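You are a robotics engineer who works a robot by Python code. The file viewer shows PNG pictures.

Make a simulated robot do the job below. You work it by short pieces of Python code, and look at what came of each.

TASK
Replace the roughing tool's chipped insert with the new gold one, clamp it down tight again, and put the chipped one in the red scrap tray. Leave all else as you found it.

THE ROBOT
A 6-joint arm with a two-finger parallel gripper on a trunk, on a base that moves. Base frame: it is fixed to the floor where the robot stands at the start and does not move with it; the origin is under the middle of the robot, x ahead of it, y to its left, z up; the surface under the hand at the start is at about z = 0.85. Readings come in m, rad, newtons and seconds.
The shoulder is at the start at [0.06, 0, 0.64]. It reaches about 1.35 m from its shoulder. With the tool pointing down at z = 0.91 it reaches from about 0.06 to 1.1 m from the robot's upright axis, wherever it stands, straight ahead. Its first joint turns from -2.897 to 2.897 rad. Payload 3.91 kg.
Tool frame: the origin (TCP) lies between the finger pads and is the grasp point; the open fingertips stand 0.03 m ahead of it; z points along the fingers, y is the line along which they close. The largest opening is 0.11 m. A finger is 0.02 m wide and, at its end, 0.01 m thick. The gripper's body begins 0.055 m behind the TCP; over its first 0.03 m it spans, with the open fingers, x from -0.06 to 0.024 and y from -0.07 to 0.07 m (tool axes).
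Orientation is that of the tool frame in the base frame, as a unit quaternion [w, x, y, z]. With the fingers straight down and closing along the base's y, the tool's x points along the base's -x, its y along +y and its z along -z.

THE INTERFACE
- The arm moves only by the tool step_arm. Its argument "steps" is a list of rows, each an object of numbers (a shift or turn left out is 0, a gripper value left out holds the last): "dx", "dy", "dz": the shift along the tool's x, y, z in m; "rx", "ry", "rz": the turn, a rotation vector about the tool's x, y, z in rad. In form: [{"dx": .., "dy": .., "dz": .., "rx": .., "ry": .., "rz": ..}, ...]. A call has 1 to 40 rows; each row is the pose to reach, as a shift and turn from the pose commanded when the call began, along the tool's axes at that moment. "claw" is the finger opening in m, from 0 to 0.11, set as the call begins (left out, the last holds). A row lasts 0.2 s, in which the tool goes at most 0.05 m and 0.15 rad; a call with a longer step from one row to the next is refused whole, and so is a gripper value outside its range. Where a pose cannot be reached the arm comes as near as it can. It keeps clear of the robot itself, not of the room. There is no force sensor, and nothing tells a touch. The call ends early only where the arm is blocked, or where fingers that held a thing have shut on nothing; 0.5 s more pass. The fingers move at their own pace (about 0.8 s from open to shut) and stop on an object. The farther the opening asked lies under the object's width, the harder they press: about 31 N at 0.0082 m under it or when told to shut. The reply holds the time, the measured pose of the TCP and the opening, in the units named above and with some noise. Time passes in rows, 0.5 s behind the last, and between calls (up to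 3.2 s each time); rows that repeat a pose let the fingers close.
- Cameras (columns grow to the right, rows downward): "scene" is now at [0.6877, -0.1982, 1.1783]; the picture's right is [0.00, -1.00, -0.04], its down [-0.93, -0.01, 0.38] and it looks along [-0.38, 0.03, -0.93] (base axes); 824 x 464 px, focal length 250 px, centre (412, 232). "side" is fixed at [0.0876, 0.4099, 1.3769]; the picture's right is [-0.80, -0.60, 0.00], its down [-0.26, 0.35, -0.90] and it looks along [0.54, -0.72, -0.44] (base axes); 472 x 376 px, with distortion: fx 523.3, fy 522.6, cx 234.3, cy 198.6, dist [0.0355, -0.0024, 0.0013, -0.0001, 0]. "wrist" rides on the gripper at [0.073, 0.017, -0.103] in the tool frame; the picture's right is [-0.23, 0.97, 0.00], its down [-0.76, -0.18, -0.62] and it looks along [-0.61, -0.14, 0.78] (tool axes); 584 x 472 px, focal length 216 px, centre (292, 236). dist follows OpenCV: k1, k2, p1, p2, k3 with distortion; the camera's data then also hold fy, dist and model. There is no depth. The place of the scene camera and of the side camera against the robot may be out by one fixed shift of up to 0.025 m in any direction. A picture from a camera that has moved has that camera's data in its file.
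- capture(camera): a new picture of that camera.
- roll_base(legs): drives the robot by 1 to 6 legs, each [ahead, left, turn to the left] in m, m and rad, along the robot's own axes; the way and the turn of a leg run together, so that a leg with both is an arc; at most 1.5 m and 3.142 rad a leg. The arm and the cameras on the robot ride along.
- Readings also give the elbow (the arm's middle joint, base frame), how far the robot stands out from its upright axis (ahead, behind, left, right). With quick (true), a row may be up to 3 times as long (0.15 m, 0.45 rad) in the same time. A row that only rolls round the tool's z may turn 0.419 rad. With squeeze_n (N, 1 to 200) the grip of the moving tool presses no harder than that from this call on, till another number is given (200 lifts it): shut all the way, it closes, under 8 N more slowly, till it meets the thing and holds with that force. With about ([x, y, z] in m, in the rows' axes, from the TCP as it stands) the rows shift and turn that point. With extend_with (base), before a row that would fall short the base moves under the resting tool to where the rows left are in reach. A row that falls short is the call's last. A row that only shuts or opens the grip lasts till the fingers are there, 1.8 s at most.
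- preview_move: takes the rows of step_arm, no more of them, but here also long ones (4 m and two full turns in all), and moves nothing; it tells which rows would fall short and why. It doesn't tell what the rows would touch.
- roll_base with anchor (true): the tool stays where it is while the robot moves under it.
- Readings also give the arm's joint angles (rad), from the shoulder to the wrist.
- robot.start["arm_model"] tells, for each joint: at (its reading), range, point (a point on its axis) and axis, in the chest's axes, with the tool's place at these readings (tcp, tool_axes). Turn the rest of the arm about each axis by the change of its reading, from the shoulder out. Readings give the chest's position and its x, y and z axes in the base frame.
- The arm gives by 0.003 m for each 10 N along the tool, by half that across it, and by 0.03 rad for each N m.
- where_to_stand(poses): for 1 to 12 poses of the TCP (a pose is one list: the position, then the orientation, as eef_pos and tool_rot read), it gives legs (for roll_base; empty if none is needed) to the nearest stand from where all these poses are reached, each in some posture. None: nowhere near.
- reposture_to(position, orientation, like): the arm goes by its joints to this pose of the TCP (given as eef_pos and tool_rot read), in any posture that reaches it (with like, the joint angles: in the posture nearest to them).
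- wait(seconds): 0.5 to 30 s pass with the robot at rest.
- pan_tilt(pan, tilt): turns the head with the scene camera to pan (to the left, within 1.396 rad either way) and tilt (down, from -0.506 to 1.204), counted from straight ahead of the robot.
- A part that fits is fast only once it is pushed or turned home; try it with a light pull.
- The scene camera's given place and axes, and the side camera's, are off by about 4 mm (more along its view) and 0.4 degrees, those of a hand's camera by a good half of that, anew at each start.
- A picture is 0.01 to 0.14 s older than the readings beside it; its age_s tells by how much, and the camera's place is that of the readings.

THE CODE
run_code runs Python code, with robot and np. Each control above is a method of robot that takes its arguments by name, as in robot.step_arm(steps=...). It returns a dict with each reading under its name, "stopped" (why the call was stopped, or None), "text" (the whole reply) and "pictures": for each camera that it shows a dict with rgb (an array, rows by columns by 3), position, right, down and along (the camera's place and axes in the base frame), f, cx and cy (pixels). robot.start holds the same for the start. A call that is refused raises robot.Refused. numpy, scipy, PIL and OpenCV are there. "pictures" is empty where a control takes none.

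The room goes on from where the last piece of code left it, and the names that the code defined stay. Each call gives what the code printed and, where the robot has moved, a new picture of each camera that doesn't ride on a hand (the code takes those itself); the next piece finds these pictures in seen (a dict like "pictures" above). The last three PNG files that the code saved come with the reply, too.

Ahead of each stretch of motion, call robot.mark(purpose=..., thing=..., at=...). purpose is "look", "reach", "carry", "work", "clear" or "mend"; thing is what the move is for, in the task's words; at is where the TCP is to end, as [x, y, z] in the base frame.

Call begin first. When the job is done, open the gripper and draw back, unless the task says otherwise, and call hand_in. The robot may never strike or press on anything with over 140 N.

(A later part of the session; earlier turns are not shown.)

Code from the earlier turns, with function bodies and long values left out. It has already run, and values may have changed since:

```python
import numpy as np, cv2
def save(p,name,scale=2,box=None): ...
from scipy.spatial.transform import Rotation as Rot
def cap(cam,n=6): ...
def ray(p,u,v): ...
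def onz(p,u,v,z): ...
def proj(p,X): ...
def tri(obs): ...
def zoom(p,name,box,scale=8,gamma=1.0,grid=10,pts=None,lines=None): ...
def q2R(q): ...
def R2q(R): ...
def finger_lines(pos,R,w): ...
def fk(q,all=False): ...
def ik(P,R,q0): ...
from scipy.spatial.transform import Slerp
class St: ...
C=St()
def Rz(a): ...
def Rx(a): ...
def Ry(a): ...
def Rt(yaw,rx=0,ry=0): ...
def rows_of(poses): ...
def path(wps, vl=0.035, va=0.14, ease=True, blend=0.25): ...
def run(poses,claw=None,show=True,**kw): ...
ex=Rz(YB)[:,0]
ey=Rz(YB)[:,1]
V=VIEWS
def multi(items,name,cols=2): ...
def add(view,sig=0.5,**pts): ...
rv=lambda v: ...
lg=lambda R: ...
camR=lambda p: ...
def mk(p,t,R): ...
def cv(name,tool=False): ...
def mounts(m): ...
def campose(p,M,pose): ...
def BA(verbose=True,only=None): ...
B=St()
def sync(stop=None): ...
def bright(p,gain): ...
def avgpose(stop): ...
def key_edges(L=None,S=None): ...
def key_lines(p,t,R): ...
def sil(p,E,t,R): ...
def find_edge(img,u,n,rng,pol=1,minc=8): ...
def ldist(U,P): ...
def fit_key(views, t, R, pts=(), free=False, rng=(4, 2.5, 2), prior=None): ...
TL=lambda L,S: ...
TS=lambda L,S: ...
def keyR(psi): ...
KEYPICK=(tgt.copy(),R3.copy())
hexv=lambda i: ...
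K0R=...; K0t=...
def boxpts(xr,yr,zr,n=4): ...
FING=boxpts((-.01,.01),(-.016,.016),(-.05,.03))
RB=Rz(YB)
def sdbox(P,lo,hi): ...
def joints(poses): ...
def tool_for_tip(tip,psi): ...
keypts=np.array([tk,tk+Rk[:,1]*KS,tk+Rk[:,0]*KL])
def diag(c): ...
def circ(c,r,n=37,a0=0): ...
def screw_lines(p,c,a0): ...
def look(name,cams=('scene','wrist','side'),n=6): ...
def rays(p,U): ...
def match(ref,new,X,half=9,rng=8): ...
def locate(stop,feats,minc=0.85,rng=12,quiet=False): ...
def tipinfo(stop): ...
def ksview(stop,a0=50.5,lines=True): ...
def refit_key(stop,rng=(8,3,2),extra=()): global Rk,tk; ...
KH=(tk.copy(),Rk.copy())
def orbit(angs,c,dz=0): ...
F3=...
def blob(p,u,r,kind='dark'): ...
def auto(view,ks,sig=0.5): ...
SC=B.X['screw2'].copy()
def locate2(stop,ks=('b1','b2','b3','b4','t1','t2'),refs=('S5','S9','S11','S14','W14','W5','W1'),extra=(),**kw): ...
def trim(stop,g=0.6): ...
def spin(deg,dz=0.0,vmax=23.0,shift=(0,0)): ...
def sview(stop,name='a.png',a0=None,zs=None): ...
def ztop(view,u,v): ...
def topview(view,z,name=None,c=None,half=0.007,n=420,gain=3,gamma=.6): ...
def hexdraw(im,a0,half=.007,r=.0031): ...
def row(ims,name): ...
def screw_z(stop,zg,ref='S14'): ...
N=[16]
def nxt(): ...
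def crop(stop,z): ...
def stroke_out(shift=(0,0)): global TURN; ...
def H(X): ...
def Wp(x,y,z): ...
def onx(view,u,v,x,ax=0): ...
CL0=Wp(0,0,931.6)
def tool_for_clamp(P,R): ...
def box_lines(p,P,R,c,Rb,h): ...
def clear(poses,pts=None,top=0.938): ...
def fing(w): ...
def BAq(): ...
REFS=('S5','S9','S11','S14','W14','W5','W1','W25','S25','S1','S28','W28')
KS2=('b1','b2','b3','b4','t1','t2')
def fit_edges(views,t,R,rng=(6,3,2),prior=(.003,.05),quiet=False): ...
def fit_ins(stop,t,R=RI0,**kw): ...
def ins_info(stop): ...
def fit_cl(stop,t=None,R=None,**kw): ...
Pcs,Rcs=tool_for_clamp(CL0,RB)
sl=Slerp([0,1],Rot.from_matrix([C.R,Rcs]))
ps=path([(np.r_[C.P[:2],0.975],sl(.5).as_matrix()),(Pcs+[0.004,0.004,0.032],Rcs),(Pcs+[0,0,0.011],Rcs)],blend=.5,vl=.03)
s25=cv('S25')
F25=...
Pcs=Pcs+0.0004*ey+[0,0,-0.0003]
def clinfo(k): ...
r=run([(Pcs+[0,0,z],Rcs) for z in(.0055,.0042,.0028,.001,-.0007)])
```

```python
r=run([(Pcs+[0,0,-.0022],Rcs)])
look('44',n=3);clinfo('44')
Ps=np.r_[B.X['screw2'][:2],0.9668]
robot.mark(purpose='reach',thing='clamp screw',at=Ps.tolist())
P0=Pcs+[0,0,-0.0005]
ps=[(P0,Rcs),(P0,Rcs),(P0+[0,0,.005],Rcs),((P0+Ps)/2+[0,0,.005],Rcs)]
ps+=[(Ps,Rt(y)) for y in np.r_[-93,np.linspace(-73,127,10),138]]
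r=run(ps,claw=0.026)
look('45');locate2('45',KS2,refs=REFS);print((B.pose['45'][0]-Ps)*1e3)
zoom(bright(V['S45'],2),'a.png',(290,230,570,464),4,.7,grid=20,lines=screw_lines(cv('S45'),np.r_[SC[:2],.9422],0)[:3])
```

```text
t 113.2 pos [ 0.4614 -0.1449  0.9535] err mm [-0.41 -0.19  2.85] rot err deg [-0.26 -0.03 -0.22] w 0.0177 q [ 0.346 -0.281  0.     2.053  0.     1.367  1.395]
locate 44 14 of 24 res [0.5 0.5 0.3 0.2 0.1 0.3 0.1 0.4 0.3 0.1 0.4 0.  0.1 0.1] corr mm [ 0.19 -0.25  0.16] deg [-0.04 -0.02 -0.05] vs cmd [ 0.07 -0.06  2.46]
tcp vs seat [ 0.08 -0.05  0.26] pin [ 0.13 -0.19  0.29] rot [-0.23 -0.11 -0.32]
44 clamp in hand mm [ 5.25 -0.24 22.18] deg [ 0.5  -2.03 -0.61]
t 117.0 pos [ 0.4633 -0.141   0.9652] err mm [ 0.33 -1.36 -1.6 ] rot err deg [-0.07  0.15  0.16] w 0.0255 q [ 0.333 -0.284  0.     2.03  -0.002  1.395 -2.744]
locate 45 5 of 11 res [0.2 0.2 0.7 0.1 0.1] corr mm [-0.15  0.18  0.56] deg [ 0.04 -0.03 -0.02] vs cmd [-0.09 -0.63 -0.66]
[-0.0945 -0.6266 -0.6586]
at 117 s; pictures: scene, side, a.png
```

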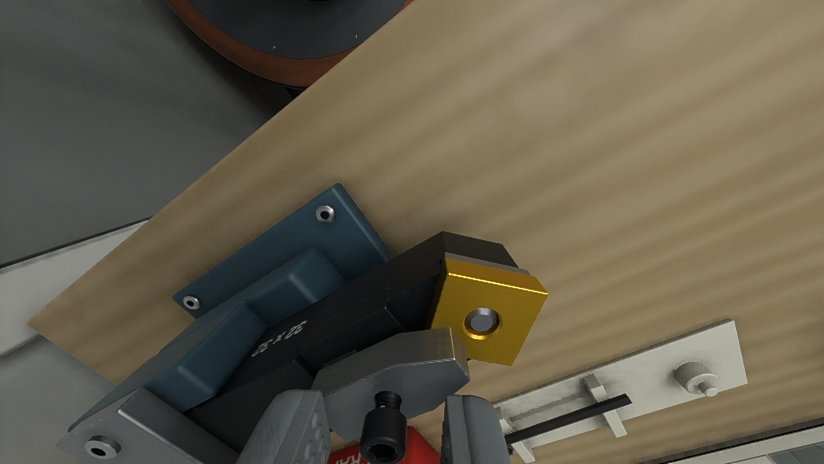

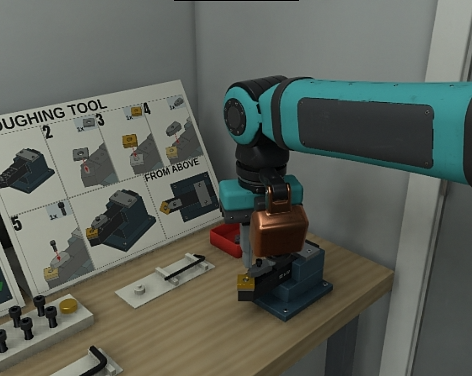

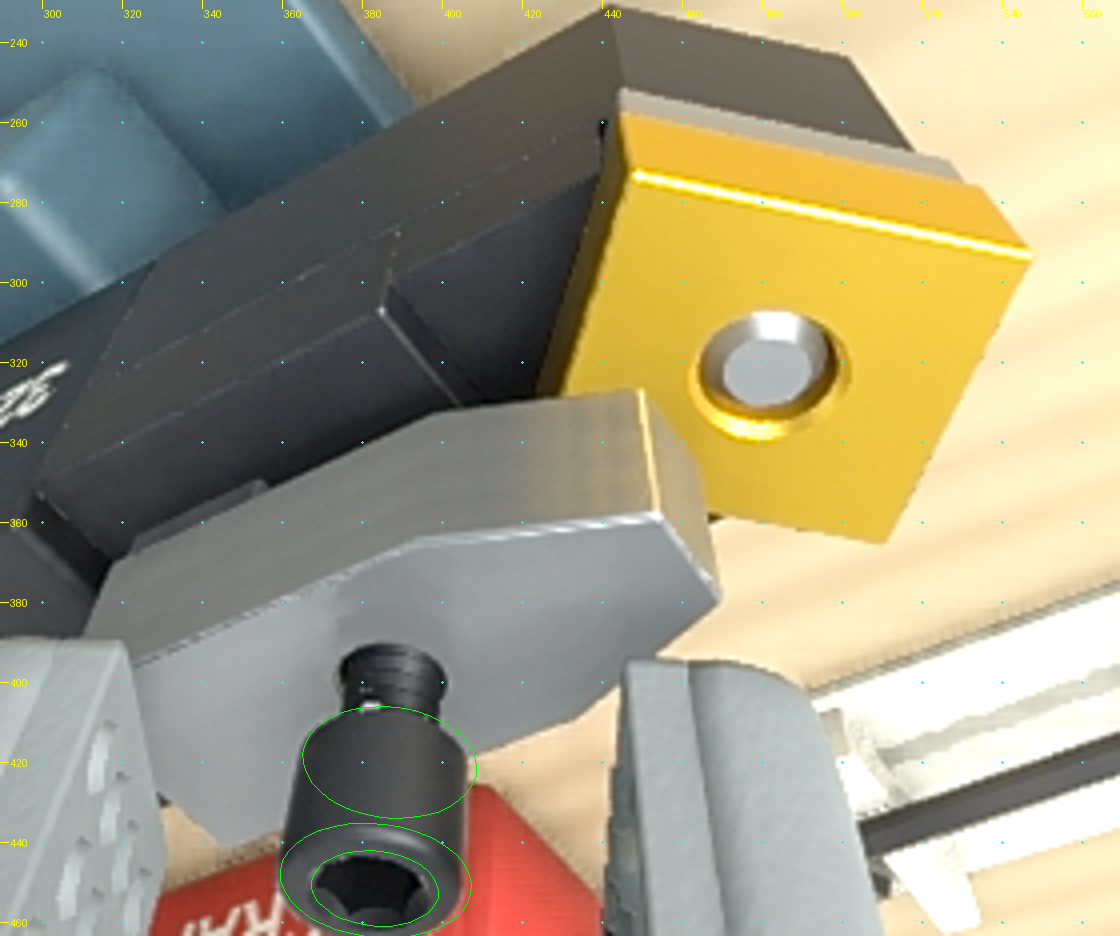

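```python
trim('45',0.5)
robot.mark(purpose='work',thing='screw in the clamp screw',at=(Ps-[0,0,.0013]).tolist())
r=run([(Ps,Rt(138))],claw=0.0)
ps=spin(-320,-0.0006);ps=[(P-[0,0,0.0007],R) for P,R in ps]
r=run(ps)
N[0]=45
def meas(zg):
    k=nxt();look(k,('scene','wrist'),4);locate2(k,KS2,refs=REFS,quiet=True);z=screw_z(k,zg)
    print(k,'screw top',z,'tcp',np.round((B.pose[k][0]-np.r_[SC[:2],0])*1e3,1));return k,z
k,z=meas(.9416);row([crop(k,.9416),topview('S'+k,z[0])],'a.png')
```

```text
t 117.5 pos [ 0.4635 -0.1408  0.9651] err mm [ 0.53 -1.16 -1.7 ] rot err deg [-0.21  0.08 -0.45] w 0.0089 q [ 0.333 -0.283  0.     2.03  -0.002  1.396 -2.735]
t 121.0 pos [ 0.463  -0.1387  0.9656] err mm [0.03 0.94 0.1 ] rot err deg [ 0.    0.   -0.29] w 0.0088 q [ 0.335 -0.284  0.     2.032  0.     1.393  2.848]
46 screw top (0.94145, 0.0, 0.91) tcp [  0.5  -0.1 964.9]
at 121 s; pictures: scene, side, a.png
```

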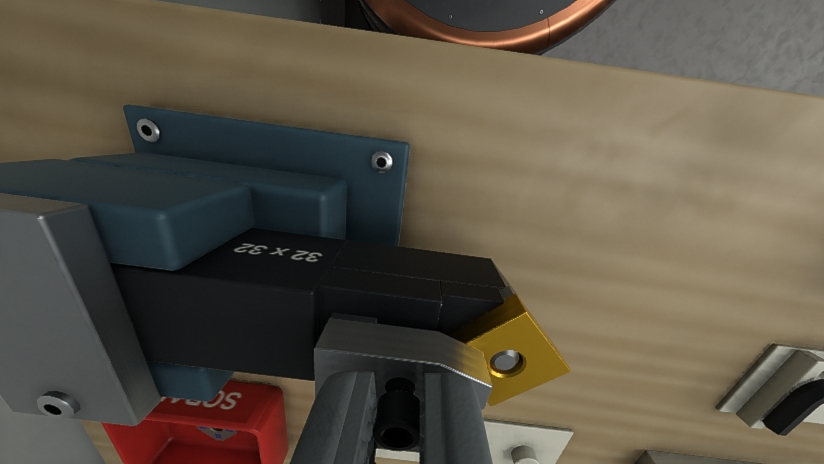

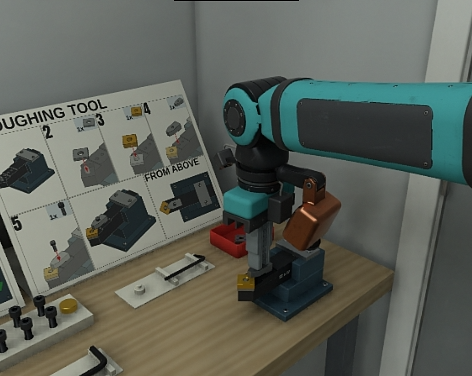

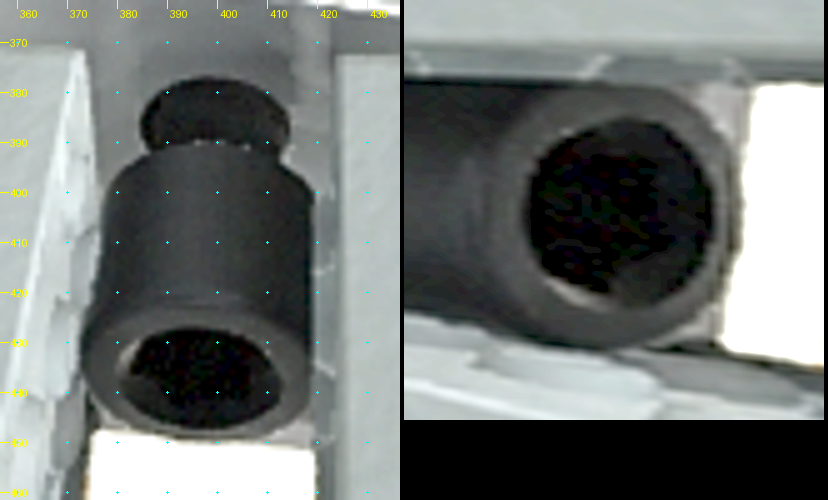

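```python
ims=[];zc=z[0]
for i in range(4):
    robot.mark(purpose='reach',thing='clamp screw, fresh grip',at=C.P.tolist())
    run([(C.P,C.R)]+spin(320,0.0004),claw=0.016,show=False)
    robot.mark(purpose='work',thing='screw in the clamp screw',at=(C.P-[0,0,.0009]).tolist())
    run([(C.P,C.R)]+spin(-320,-0.0009),claw=0.0)
    k,z=meas(zc-0.00089);ims.append(crop(k,zc-0.00089))
    if z is None or z[0]>zc-0.0005:break
    zc=z[0]
row(ims,'a.png')
```

```text
t 129.0 pos [ 0.4641 -0.1397  0.9638] err mm [ 1.13 -0.06 -1.2 ] rot err deg [-0.11  0.23 -0.06] w 0.0089 q [ 0.333 -0.283  0.     2.033 -0.002  1.393  2.847]
47 screw top (0.94055, 0.7, 0.82) tcp [  0.6  -0.1 964.1]
t 137.1 pos [ 0.4639 -0.1397  0.9633] err mm [ 0.93 -0.06 -1.2 ] rot err deg [-0.12 -0.11 -0.41] w 0.0085 q [ 0.335 -0.284  0.     2.035  0.002  1.389  2.847]
48 screw top (0.9396, 0.8, 0.81) tcp [  0.4  -0.1 963.5]
t 145.3 pos [ 0.4633 -0.1401  0.963 ] err mm [ 0.33 -0.46 -1.  ] rot err deg [-0.11  0.   -0.06] w 0.009 q [ 0.333 -0.284  0.     2.035  0.     1.389  2.845]
49 screw top (0.9387, 0.2, 0.73) tcp [  0.7  -0.1 963.1]
t 153.2 pos [ 0.4629 -0.1388  0.9636] err mm [-0.07  0.84  0.1 ] rot err deg [-0.12 -0.23  0.05] w 0.0085 q [ 0.333 -0.284  0.     2.037 -0.002  1.386  2.847]
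50 screw top (0.93785, 0.1, 0.98) tcp [  0.5   0.  963.2]
at 153 s; pictures: scene, side, a.png
```

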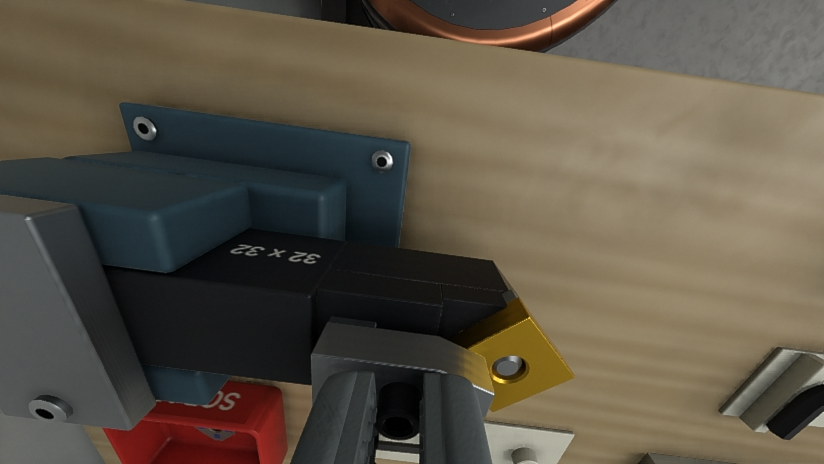

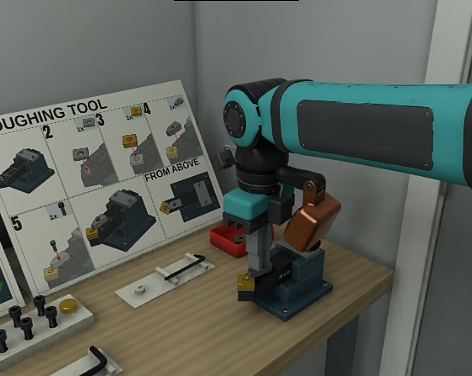

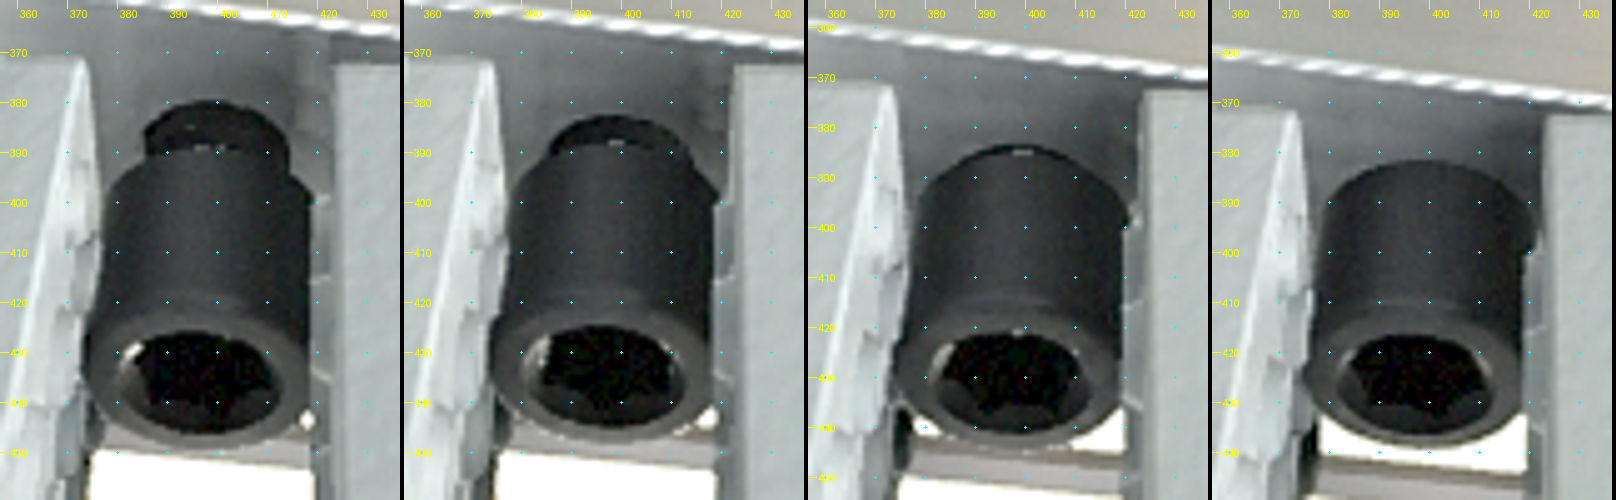

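```python
robot.mark(purpose='reach',thing='clamp screw, fresh grip',at=C.P.tolist())
run([(C.P,C.R)]+spin(290,0.0001),claw=0.016,show=False)
robot.mark(purpose='work',thing='screw in the clamp screw',at=(C.P-[0,0,.0006]).tolist())
run([(C.P,C.R)]+spin(-290,-0.0006),claw=0.0)
k,z=meas(.9372)
robot.mark(purpose='clear',thing='clamp screw',at=C.P.tolist())
run([(C.P,C.R)],claw=0.02)
k2,z2=meas(.9372)
row([hexdraw(topview('S15',.93735,gain=4),125),hexdraw(topview('S50',.93785,gain=4),50.5),hexdraw(topview('S'+k,z[0],gain=4),50.5),hexdraw(topview('S'+k2,z2[0],gain=4),50.5)],'a.png')
```

```text
t 160.6 pos [ 0.4639 -0.1395  0.9608] err mm [ 0.93  0.14 -2.2 ] rot err deg [ 0.    0.11 -0.18] w 0.0086 q [ 0.333 -0.281  0.     2.035  0.     1.391  2.847]
51 screw top (0.9372, 0.2, 0.95) tcp [  1.3  -0.1 962.2]
t 161.1 pos [ 0.4638 -0.1397  0.9607] err mm [ 0.83 -0.06 -2.3 ] rot err deg [ 0.    0.23 -0.29] w 0.0197 q [ 0.333 -0.281  0.     2.035  0.     1.391  2.847]
52 screw top (0.93725, 0.2, 0.95) tcp [  1.2  -0.4 962.1]
at 161 s; pictures: scene, side, a.png
```

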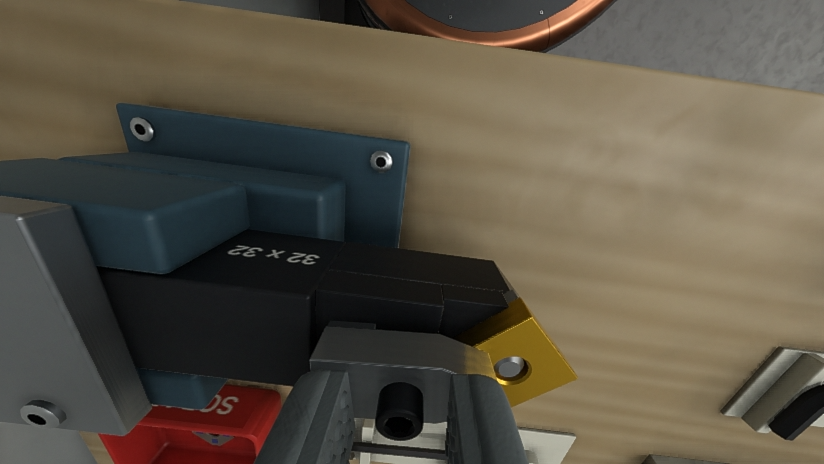

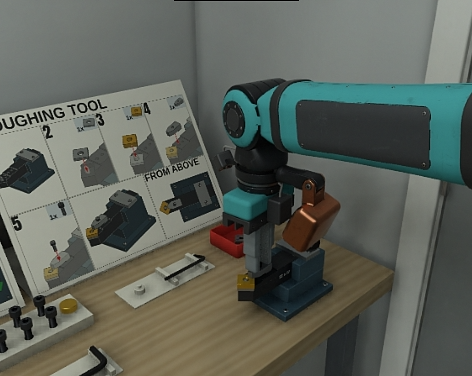

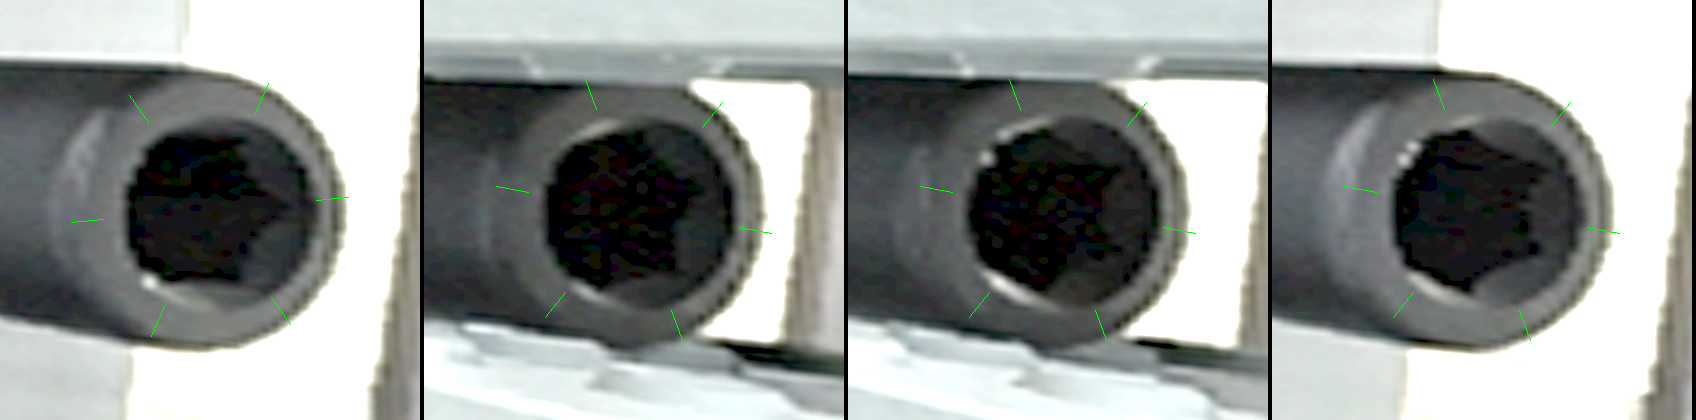

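```python
locate('13',F3,rng=25)
K1t,K1R,_=fit_key([(cv('S13'),(.02,.45),(.05,.9)),(cv('W13'),(.02,.95),None),(cv('S43'),(.02,.95),(.1,.8)),(cv('W43'),(.02,.95),(.1,.8))],K0t-0.0012*ex,K0R,(),rng=(8,3,2),prior=np.repeat([.003,.1],3))
print((K1t-K0t)*1e3,np.degrees(lg(K1R@K0R.T)))
G=K1t+K1R[:,0]*0.054;G[2]=0.8643
R3=Rt(np.degrees(np.arctan2(K1R[1,0],K1R[0,0]))-180,-12);Pe=G-R3[:,2]*0.0235;print(Pe-KEYPICK[0])
trim(k2)
sl=Slerp([0,1],Rot.from_matrix([C.R,R3]))
ps=path([(C.P+[0,0,0.022],C.R),(np.array([0.56,-0.138,0.985]),sl(.6).as_matrix()),(Pe-R3[:,2]*0.04,R3),(Pe-R3[:,2]*0.014,R3)],blend=.5)+[(Pe-R3[:,2]*z,R3) for z in(.005,0)]
print(clear(ps),clear(ps,fing(.02)))
assert np.linalg.norm(Pe-KEYPICK[0])<0.004
robot.mark(purpose='reach',thing='hex key',at=Pe.tolist())
r=run(ps)
look('53');locate('53',F3,rng=25);print(R3.T@(B.pose['53'][0]-Pe)*1e3)
```

```text
locate 13 15 of 15 res [0.1 0.2 0.1 0.4 0.3 0.2 0.2 0.1 0.3 0.3 0.3 0.4 0.1 0.5 0.3] corr mm [-0.37 -0.17 -0.2 ] deg [-0.02  0.06  0.01] vs cmd [-0.5  -0.11 -0.62]
[('scene13', 0, 1, 14, 0.05), ('scene13', 0, -1, 14, -0.02), ('scene13', 1, 1, 14, 0.09), ('scene13', 1, -1, 14, -0.02), ('wrist13', 0, 1, 14, -0.61), ('wrist13', 0, -1, 14, 0.42), ('scene43', 0, 1, 14, -0.14), ('scene43', 0, -1, 14, 0.17), ('scene43', 1, 1, 9, -0.85), ('scene43', 1, -1, 8, -0.21), ('wrist43', 0, 1, 14, -0.33), ('wrist43', 0, -1, 14, 0.29), ('wrist43', 1, 1, 14, -0.56), ('wrist43', 1, -1, 14, 0.31)]
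[]
[-1.3319 -0.1587  0.1603] [-0.2558 -0.4489  0.2905]
[-0.0015 -0.0002  0.    ]
[94 93 85 83 77 73 70 67 59 55 54 53 48 41 36] [11 16 16 23 34 47 57 66 76 66 52 33 16  7  3]
t 164.5 pos [ 0.6126 -0.137   0.8877] err mm [ 0.19 -0.34  0.41] rot err deg [ 0.26  0.02 -0.13] w 0.0197 q [ 0.251 -0.087  0.     2.009  0.031  1.011  1.442]
locate 53 10 of 15 res [0.1 0.3 0.2 0.4 0.2 0.1 0.1 0.2 0.3 0.3] corr mm [-0.43 -0.1  -0.5 ] deg [ 0.02  0.06 -0.02] vs cmd [-0.2   0.34  0.12]
[ 0.3147 -0.2113 -0.1661]
at 164 s; pictures: scene, side
```

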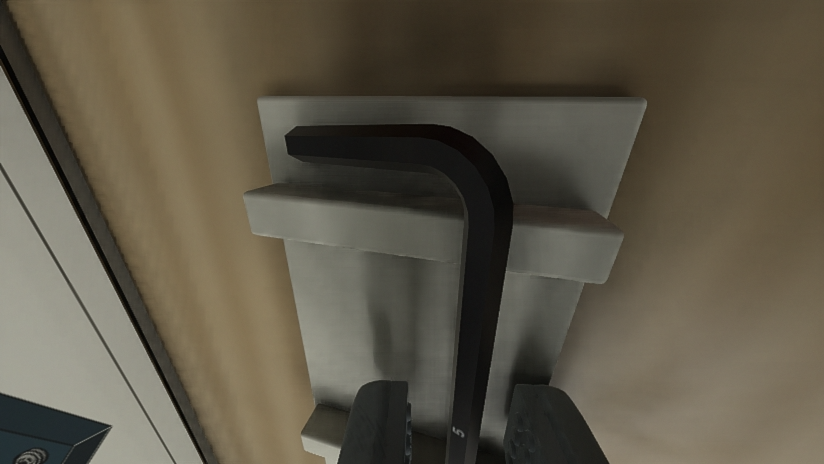

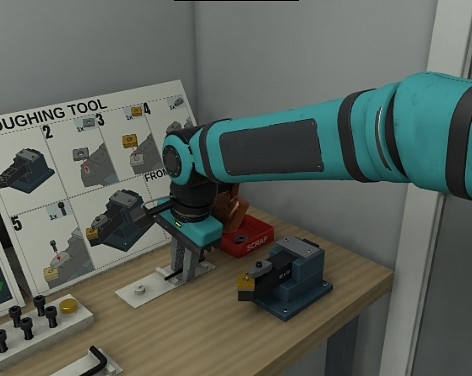

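```python
r=run([(C.P,C.R)],claw=0.0)
assert 0.003<r['width']<0.0052
look('54');locate('54',F3,rng=25)
tk,Rk=KH[0]+[-.0003,0,0],KH[1];refit_key('54',rng=(7,3,2));KEYHAND1=(tk.copy(),Rk.copy())
SC=np.r_[B.X['screw2'][:2],0.93725]
Pe,Re=tool_for_tip(SC+[0,0,0.009],206.5)
sl=Slerp([0,1],Rot.from_matrix([C.R,Re]))
ps=path([(C.P+[-0.003,0,0.045],C.R),(np.array([0.53,-0.13,1.02]),sl(0.5).as_matrix()),(Pe+[0.012,0,0.028],sl(.97).as_matrix()),(Pe,Re)],blend=0.5)
print(len(ps),clear(ps),clear(ps,np.vstack([FING,keypts])),joints(ps)[1],joints(ps)[0][-1])
assert clear(ps).min()>10 and clear(ps,np.vstack([FING,keypts])).min()>5 and np.linalg.norm(tk-KH[0])<.002
robot.mark(purpose='carry',thing='hex key to the clamp screw',at=Pe.tolist())
r=run(ps)
look('55');locate2('55',KS2,refs=REFS+('S10',));refit_key('55',rng=(5,3,2));tipinfo('55');ksview('55',26.5)
```

```text
t 165.0 pos [ 0.6124 -0.1372  0.8878] err mm [-0.01 -0.54  0.51] rot err deg [ 0.26  0.02 -0.13] w 0.0042 q [ 0.253 -0.087  0.     2.009  0.031  1.011  1.442]
locate 54 9 of 15 res [0.3 0.8 0.3 0.6 0.2 0.1 0.6 0.1 0.4] corr mm [-0.46 -0.22 -0.45] deg [0.06 0.13 0.06] vs cmd [-0.37  0.04  0.27]
[('scene54', 0, 1, 14, -0.54), ('scene54', 0, -1, 14, 0.39), ('scene54', 1, 1, 14, 1.0), ('scene54', 1, -1, 14, -0.79), ('wrist54', 0, 1, 14, -0.35), ('wrist54', 0, -1, 14, 0.82), ('wrist54', 1, 1, 14, -0.26), ('wrist54', 1, -1, 14, -0.11)]
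[]
key moved in hand mm [ 0.56 -1.49  3.88] deg [-9.04 -0.97  0.3 ]
20 [ 51  61  65  69  76  86  97 106 111 112 110 102  92  83  74  71  70  69  69  55] [21 49 61 71 81 76 67 60 51 45 44 46 50 48 48 49 51 43 25  8] 0.16 [-0.1244 -0.5629  0.      2.4093 -1.2843  1.1761  0.1466]
Traceback (most recent call last):
  File "code65", line 11, in <module>
    assert clear(ps).min()>10 and clear(ps,np.vstack([FING,keypts])).min()>5 and np.linalg.norm(tk-KH[0])<.002
           ^^^^^^^^^^^^^^^^^^^^^^^^^^^^^^^^^^^^^^^^^^^^^^^^^^^^^^^^^^^^^^^^^^^^^^^^^^^^^^^^^^^^^^^^^^^^^^^^^^^
AssertionError
at 165 s; pictures: scene, side
```

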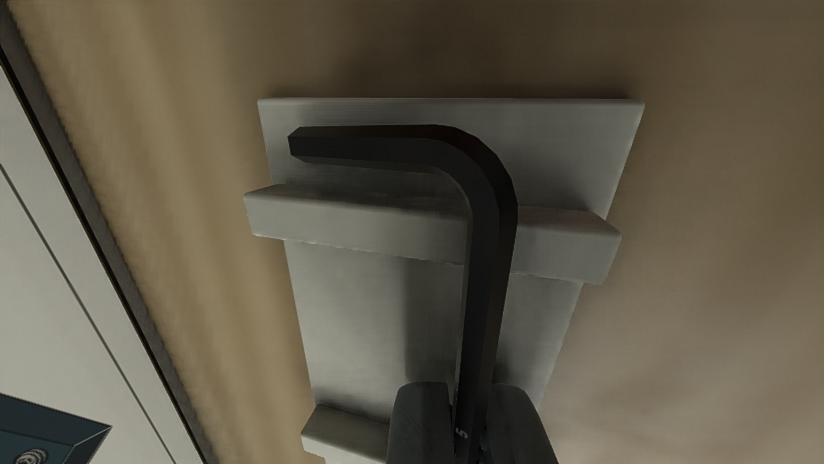

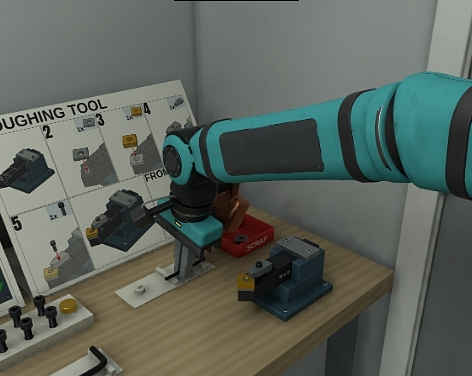

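```python
tk,Rk=KH[0]+[-.0003,0,0.0006],KH[1];refit_key('54',rng=(2.5,2,2));KEYHAND1=(tk.copy(),Rk.copy())
Pe,Re=tool_for_tip(SC+[0,0,0.009],206.5)
sl=Slerp([0,1],Rot.from_matrix([C.R,Re]))
ps=path([(C.P+[-0.003,0,0.045],C.R),(np.array([0.53,-0.13,1.02]),sl(0.5).as_matrix()),(Pe+[0.012,0,0.028],sl(.97).as_matrix()),(Pe,Re)],blend=0.5)
assert clear(ps).min()>10 and clear(ps,np.vstack([FING,keypts])).min()>5 and np.linalg.norm(tk-KH[0])<.002
robot.mark(purpose='carry',thing='hex key to the clamp screw',at=Pe.tolist())
r=run(ps)
look('55');locate2('55',KS2,refs=REFS+('S10',));refit_key('55',rng=(3,2,2));tipinfo('55');ksview('55',26.5)
row([hexdraw(topview('S55',.93725,gain=4),26.5),hexdraw(topview('S5',.9372,gain=4),50.5),hexdraw(topview('S11',.9374,gain=4),125)],'c.png')
```

```text
[('scene54', 0, 1, 10, -0.04), ('scene54', 0, -1, 14, -0.01), ('scene54', 1, 1, 14, 0.08), ('scene54', 1, -1, 14, -0.17), ('wrist54', 0, 1, 14, -0.36), ('wrist54', 0, -1, 14, 0.5), ('wrist54', 1, 1, 14, -0.11), ('wrist54', 1, -1, 14, 0.04)]
[]
key moved in hand mm [ 0.3   0.4  -0.63] deg [ 1.22 -1.16 -0.55]
t 169.6 pos [ 0.4031 -0.1447  0.9915] err mm [-2.51  0.79 -0.18] rot err deg [ 0.42 -0.24  0.03] w 0.0042 q [-0.047 -0.564  0.     2.34  -1.061  1.122 -0.019]
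locate 55 5 of 11 res [0.2 0.4 0.4 0.3 1.1] corr mm [ 0.22 -0.4  -0.05] deg [0.02 0.04 0.03] vs cmd [-2.5   0.65  0.1 ]
[('scene55', 0, 1, 14, 0.04), ('scene55', 0, -1, 14, -0.1), ('scene55', 1, 1, 11, 0.1), ('scene55', 1, -1, 14, -0.05), ('wrist55', 0, 1, 14, -0.3), ('wrist55', 0, -1, 14, 0.29), ('wrist55', 1, 1, 14, -0.49), ('wrist55', 1, -1, 14, 0.46)]
[]
key moved in hand mm [ 0.11 -0.41  0.53] deg [-1.6  -0.08  0.32]
tip-screw mm [-2.41  1.36  9.44] axis [-0.0038  0.0356 -0.9994] psi 206.5
at 170 s; pictures: scene, side, a.png, b.png, c.png
```

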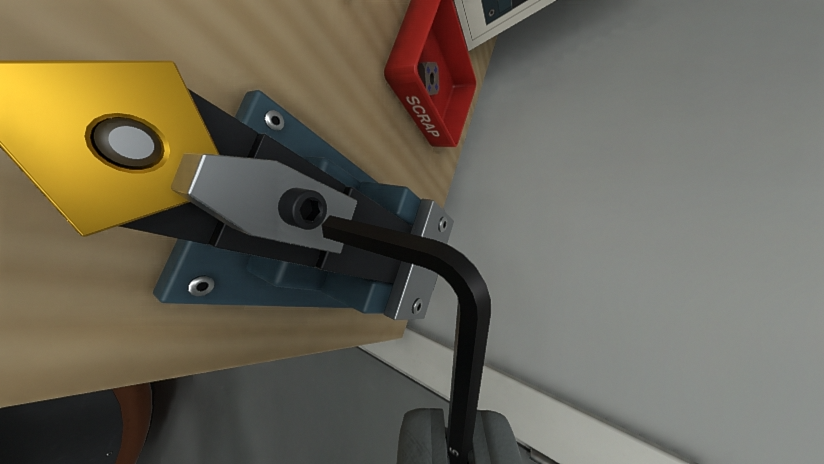

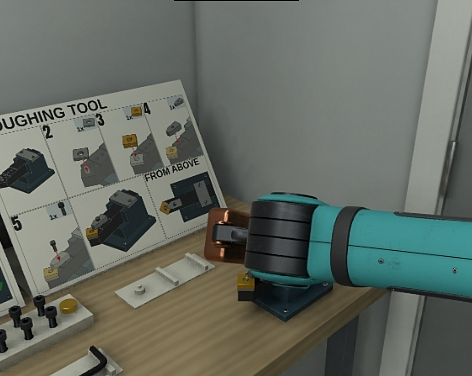

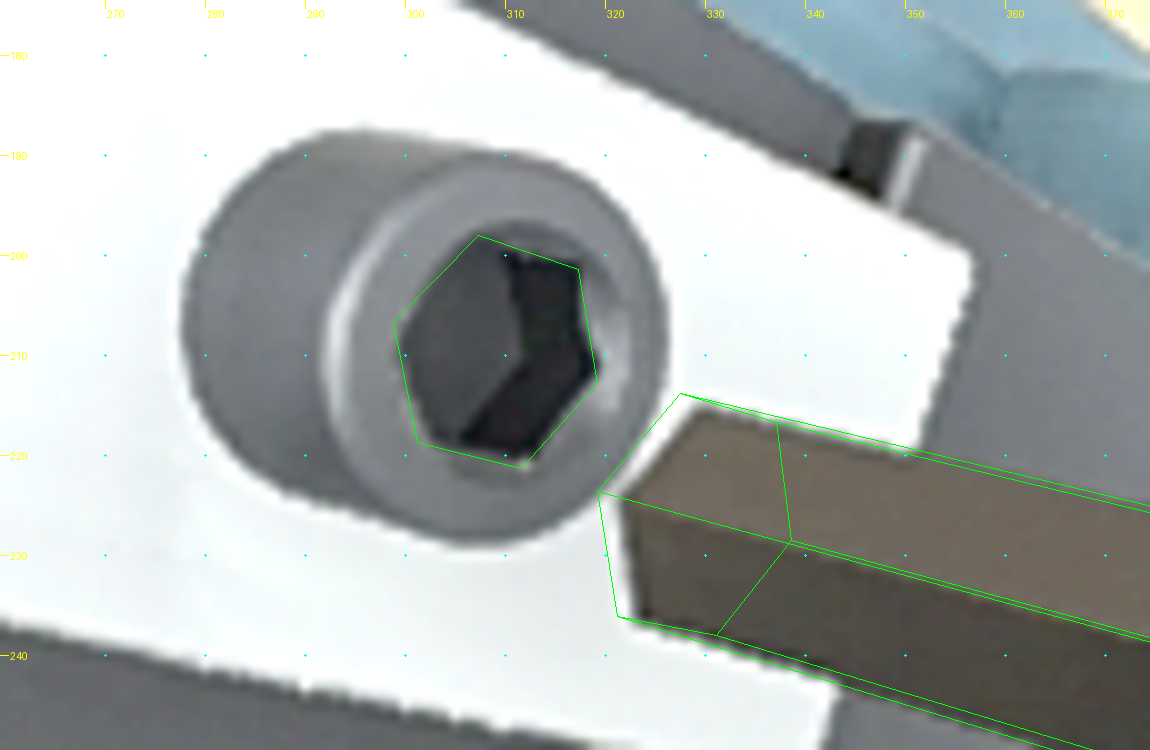

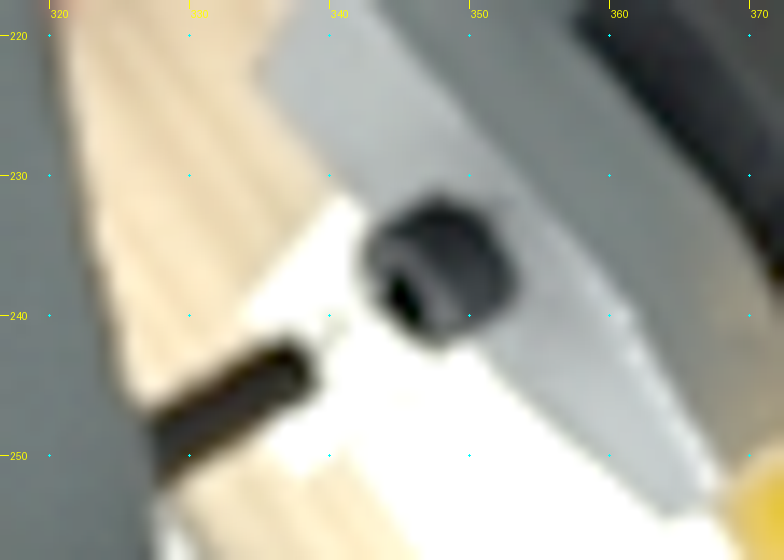

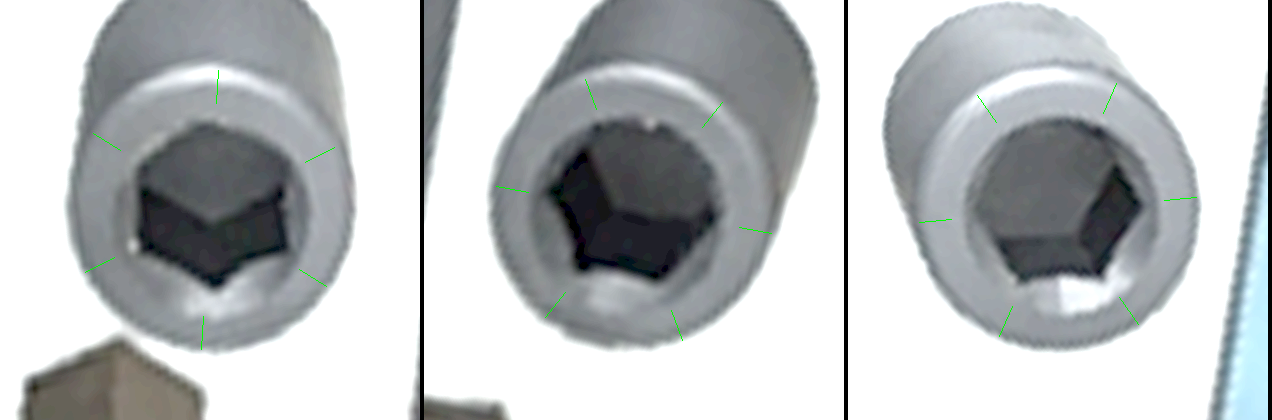

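```python
auto('S55',['b1','b3','t2']);auto('W55',['b3','b4']);add('S55',screw=(310,209.3));add('W55',screw=(345.2,238.4));BAq()
c=cv('S55',True);refit_key('55',rng=(3,2,2),extra=[(c,hexv(3),329.5,214.8),(c,hexv(4),321,224.3),(c,hexv(5),323,236.5)]);KH2=(tk.copy(),Rk.copy())
s55=cv('S55');w55=cv('W55');SC=onz(s55,310.2,209.3,.93725);print(SC,proj(w55,SC));tipinfo('55')
F55=[('S55',onz(s55,u,v,z)) for u,v,z in[(173,61.5,.9216),(83,234,.9216),(130,142,.9206),(108,141,.9206),(154,143,.9206),(356.7,200,.9315),(203,154,.9315),(187,194,.9315),(215,247,.9187),(261,136,.9187)]]
F55+=[('S55',B.X[k]) for k in['b1','b3','t1','t2']]+[('W55',B.X[k]) for k in['b3','b4','crn','pin']]
trim('55',0.75)
Pe,Re=tool_for_tip(SC+[0,0,0.0015],210.5)
robot.mark(purpose='carry',thing='hex key into the clamp screw',at=Pe.tolist())
r=run(path([(Pe,Re)],vl=0.005))
look('56');locate('56',F55);tipinfo('56');ksview('56',30.5)
```

```text
S55 b1 [275.3 120. ] [ 0.2 -0.5]
S55 b3 [202.  286.2] [-0.1  0.2]
S55 t2 [418.1 306.4] [ 1.4 -0.6]
W55 b3 [416.  161.2] [-0.2  0.7]
W55 b4 [344.2  87.2] [-0.5  0.7]
[('scene55', 0, 1, 14, 0.0), ('scene55', 0, -1, 14, 0.12), ('scene55', 1, 1, 11, 0.19), ('scene55', 1, -1, 14, 0.04), ('wrist55', 0, 1, 14, -0.31), ('wrist55', 0, -1, 14, 0.3), ('wrist55', 1, 1, 14, -0.1), ('wrist55', 1, -1, 14, 0.8)]
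[[-0.2, -0.5], [-0.1, -0.4], [-0.2, -0.2]]
key moved in hand mm [ 0.05  0.09 -0.08] deg [0.91 0.83 0.08]
[ 0.4629 -0.1393  0.9373] [[345.0811 238.7256]]
tip-screw mm [-2.65  0.52  9.02] axis [-0.0011  0.0181 -0.9998] psi 205.7
t 171.2 pos [ 0.4075 -0.1492  0.9832] err mm [ 1.49  0.16 -0.66] rot err deg [-0.39  0.18 -0.02] w 0.0042 q [-0.014 -0.581  0.     2.372 -1.086  1.019 -0.068]
locate 56 13 of 18 res [0.3 0.2 0.3 0.1 0.1 0.2 0.2 0.1 0.1 0.2 0.2 0.1 0.9] corr mm [0.25 0.33 0.13] deg [ 0.04 -0.01  0.06] vs cmd [ 0.67  0.08 -0.68]
tip-screw mm [ 0.49 -0.13  0.55] axis [-0.0036 -0.0059 -1.    ] psi 210.6
at 171 s; pictures: scene, side, a.png, b.png
```

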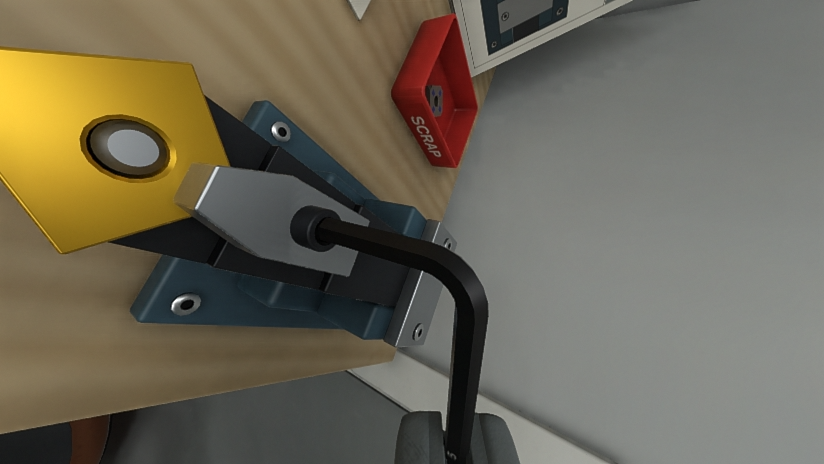

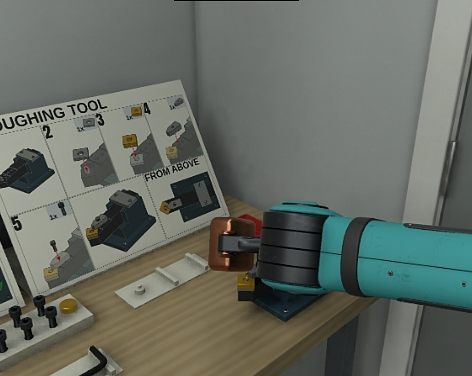

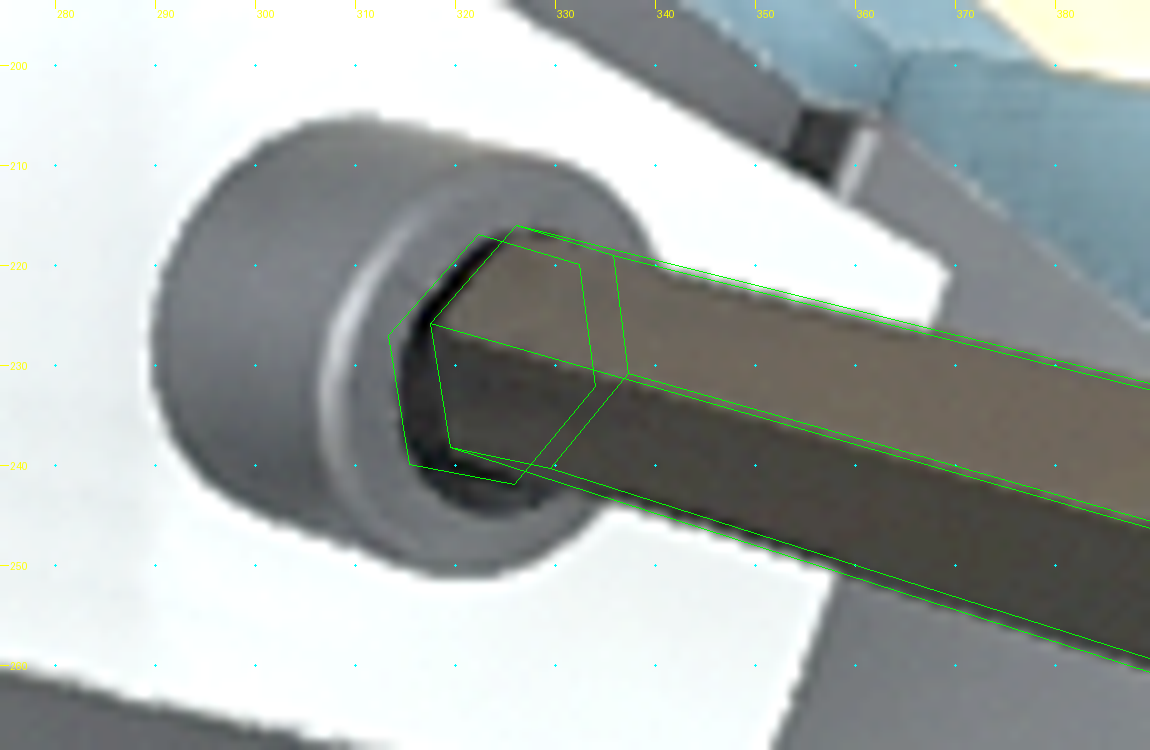

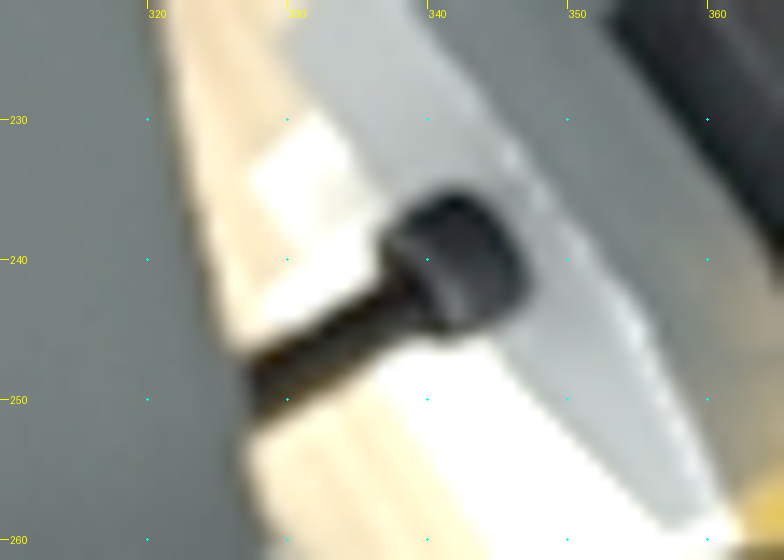

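```python
trim('56',0.85)
ps=[tool_for_tip(SC+[0,0,z],210.5) for z in(-.0002,-.0022,-.0043)]
robot.mark(purpose='work',thing='hex key into the clamp screw',at=ps[-1][0].tolist())
r=run(ps)
look('57');locate('57',F55);tipinfo('57');refit_key('57',rng=(4,2,2));tipinfo('57');ksview('57',30.5)
```

```text
t 171.9 pos [ 0.4069 -0.1491  0.9811] err mm [0.89 0.26 3.04] rot err deg [-0.21 -0.51  0.12] w 0.0042 q [-0.012 -0.583  0.     2.377 -1.091  1.009 -0.052]
locate 57 12 of 18 res [0.1 0.1 0.2 0.3 0.4 0.2 0.2 0.  0.2 0.2 0.2 1.1] corr mm [-0.34 -0.32  0.06] deg [ 0.08  0.02 -0.03] vs cmd [ 0.03 -0.28  2.83]
tip-screw mm [ 0.42 -0.31 -0.99] axis [ 0.0087 -0.0014 -1.    ] psi 210.5
[('scene57', 0, 1, 14, 0.08), ('scene57', 0, -1, 14, -0.07), ('scene57', 1, 1, 14, -0.01), ('scene57', 1, -1, 14, -0.01), ('wrist57', 0, 1, 14, -0.22), ('wrist57', 0, -1, 14, 0.34), ('wrist57', 1, 1, 14, -0.49), ('wrist57', 1, -1, 14, 0.51)]
[]
key moved in hand mm [-0.05 -0.2   0.16] deg [-1.2  -0.59  0.07]
tip-screw mm [ 0.41  0.22 -0.9 ] axis [ 0.0034  0.0198 -0.9998] psi 211.0
at 172 s; pictures: scene, side, a.png, b.png
```

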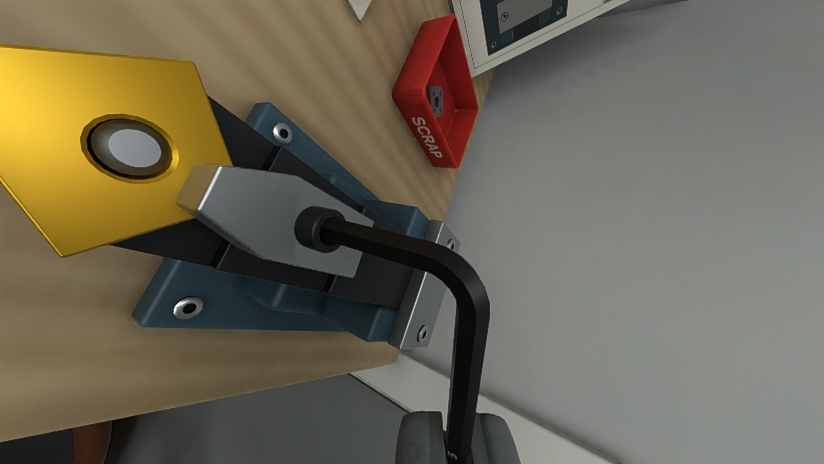

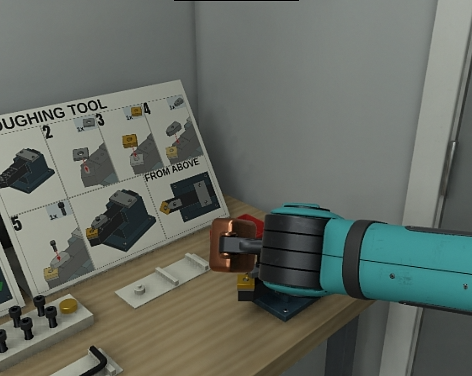

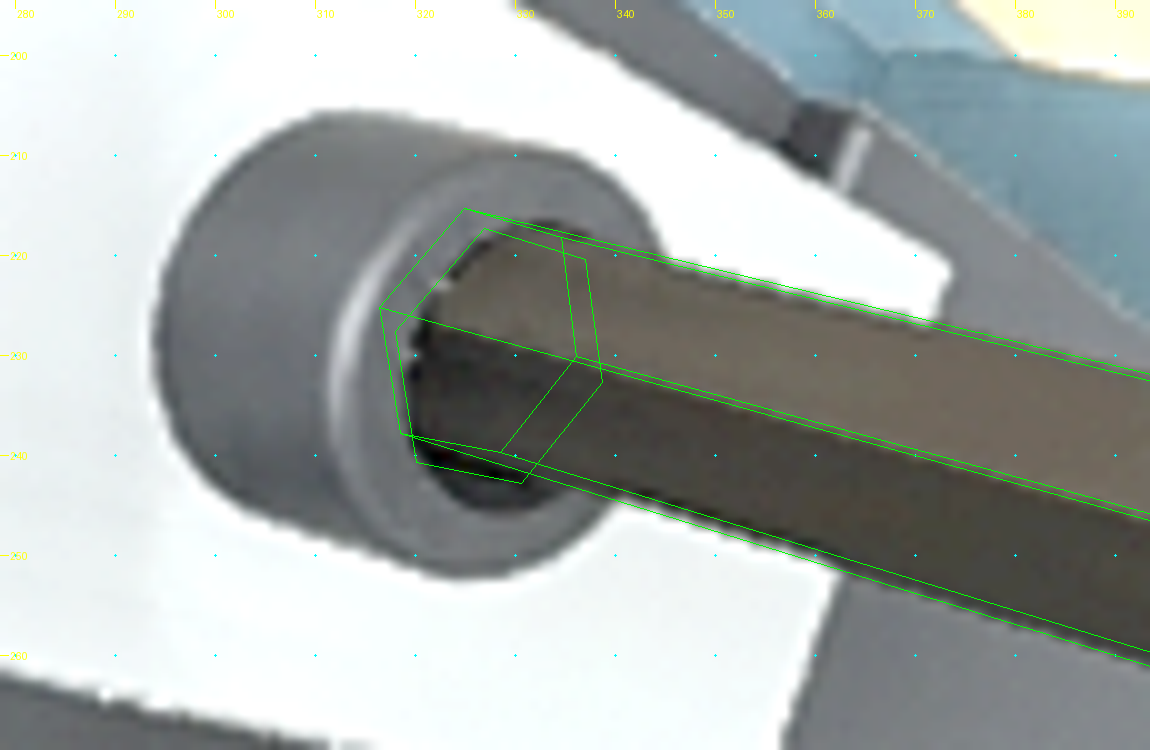

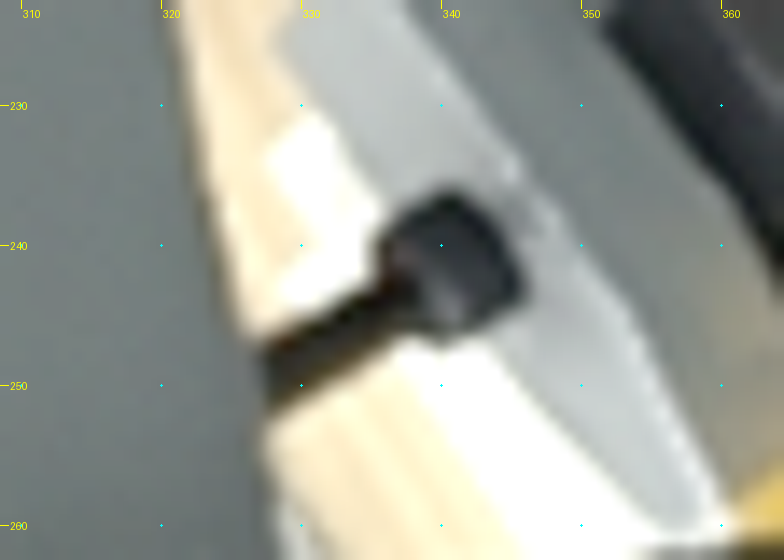

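```python
tk,Rk=KH2
d=np.array([-0.00065,-0.00005,0])
ps=[tool_for_tip(SC+d*f+[0,0,z],210.5) for f,z in((.5,-.0014),(1,-.0012),(1,-.0026),(1,-.0043))]
robot.mark(purpose='work',thing='hex key into the clamp screw',at=ps[-1][0].tolist())
r=run(ps)
look('58');locate('58',F55);tipinfo('58');refit_key('58',rng=(4,2,2));tipinfo('58');ksview('58',30.5)
```

```text
t 173.1 pos [ 0.4063 -0.1497  0.9811] err mm [ 0.94 -0.29  3.04] rot err deg [-0.27 -0.64 -0.09] w 0.0042 q [-0.012 -0.583  0.     2.381 -1.094  1.009 -0.047]
locate 58 13 of 18 res [0.1 0.1 0.3 0.3 0.5 0.1 0.2 0.1 0.1 0.3 0.1 0.1 1.2] corr mm [0.23 0.24 0.04] deg [ 0.1  -0.04 -0.  ] vs cmd [ 0.16 -0.15  2.16]
tip-screw mm [ 0.04 -0.31 -1.49] axis [ 0.0118 -0.0022 -0.9999] psi 210.5
[('scene58', 0, 1, 14, 0.01), ('scene58', 0, -1, 14, -0.1), ('scene58', 1, 1, 14, -0.06), ('scene58', 1, -1, 14, 0.08), ('wrist58', 0, 1, 14, -0.31), ('wrist58', 0, -1, 14, 0.34), ('wrist58', 1, 1, 14, -0.5), ('wrist58', 1, -1, 14, 0.5)]
[]
key moved in hand mm [-0.02 -0.43  0.06] deg [-1.19 -0.87  0.3 ]
tip-screw mm [ 0.19  0.27 -1.14] axis [ 0.0116  0.0219 -0.9997] psi 211.1
at 173 s; pictures: scene, side, a.png, b.png
```

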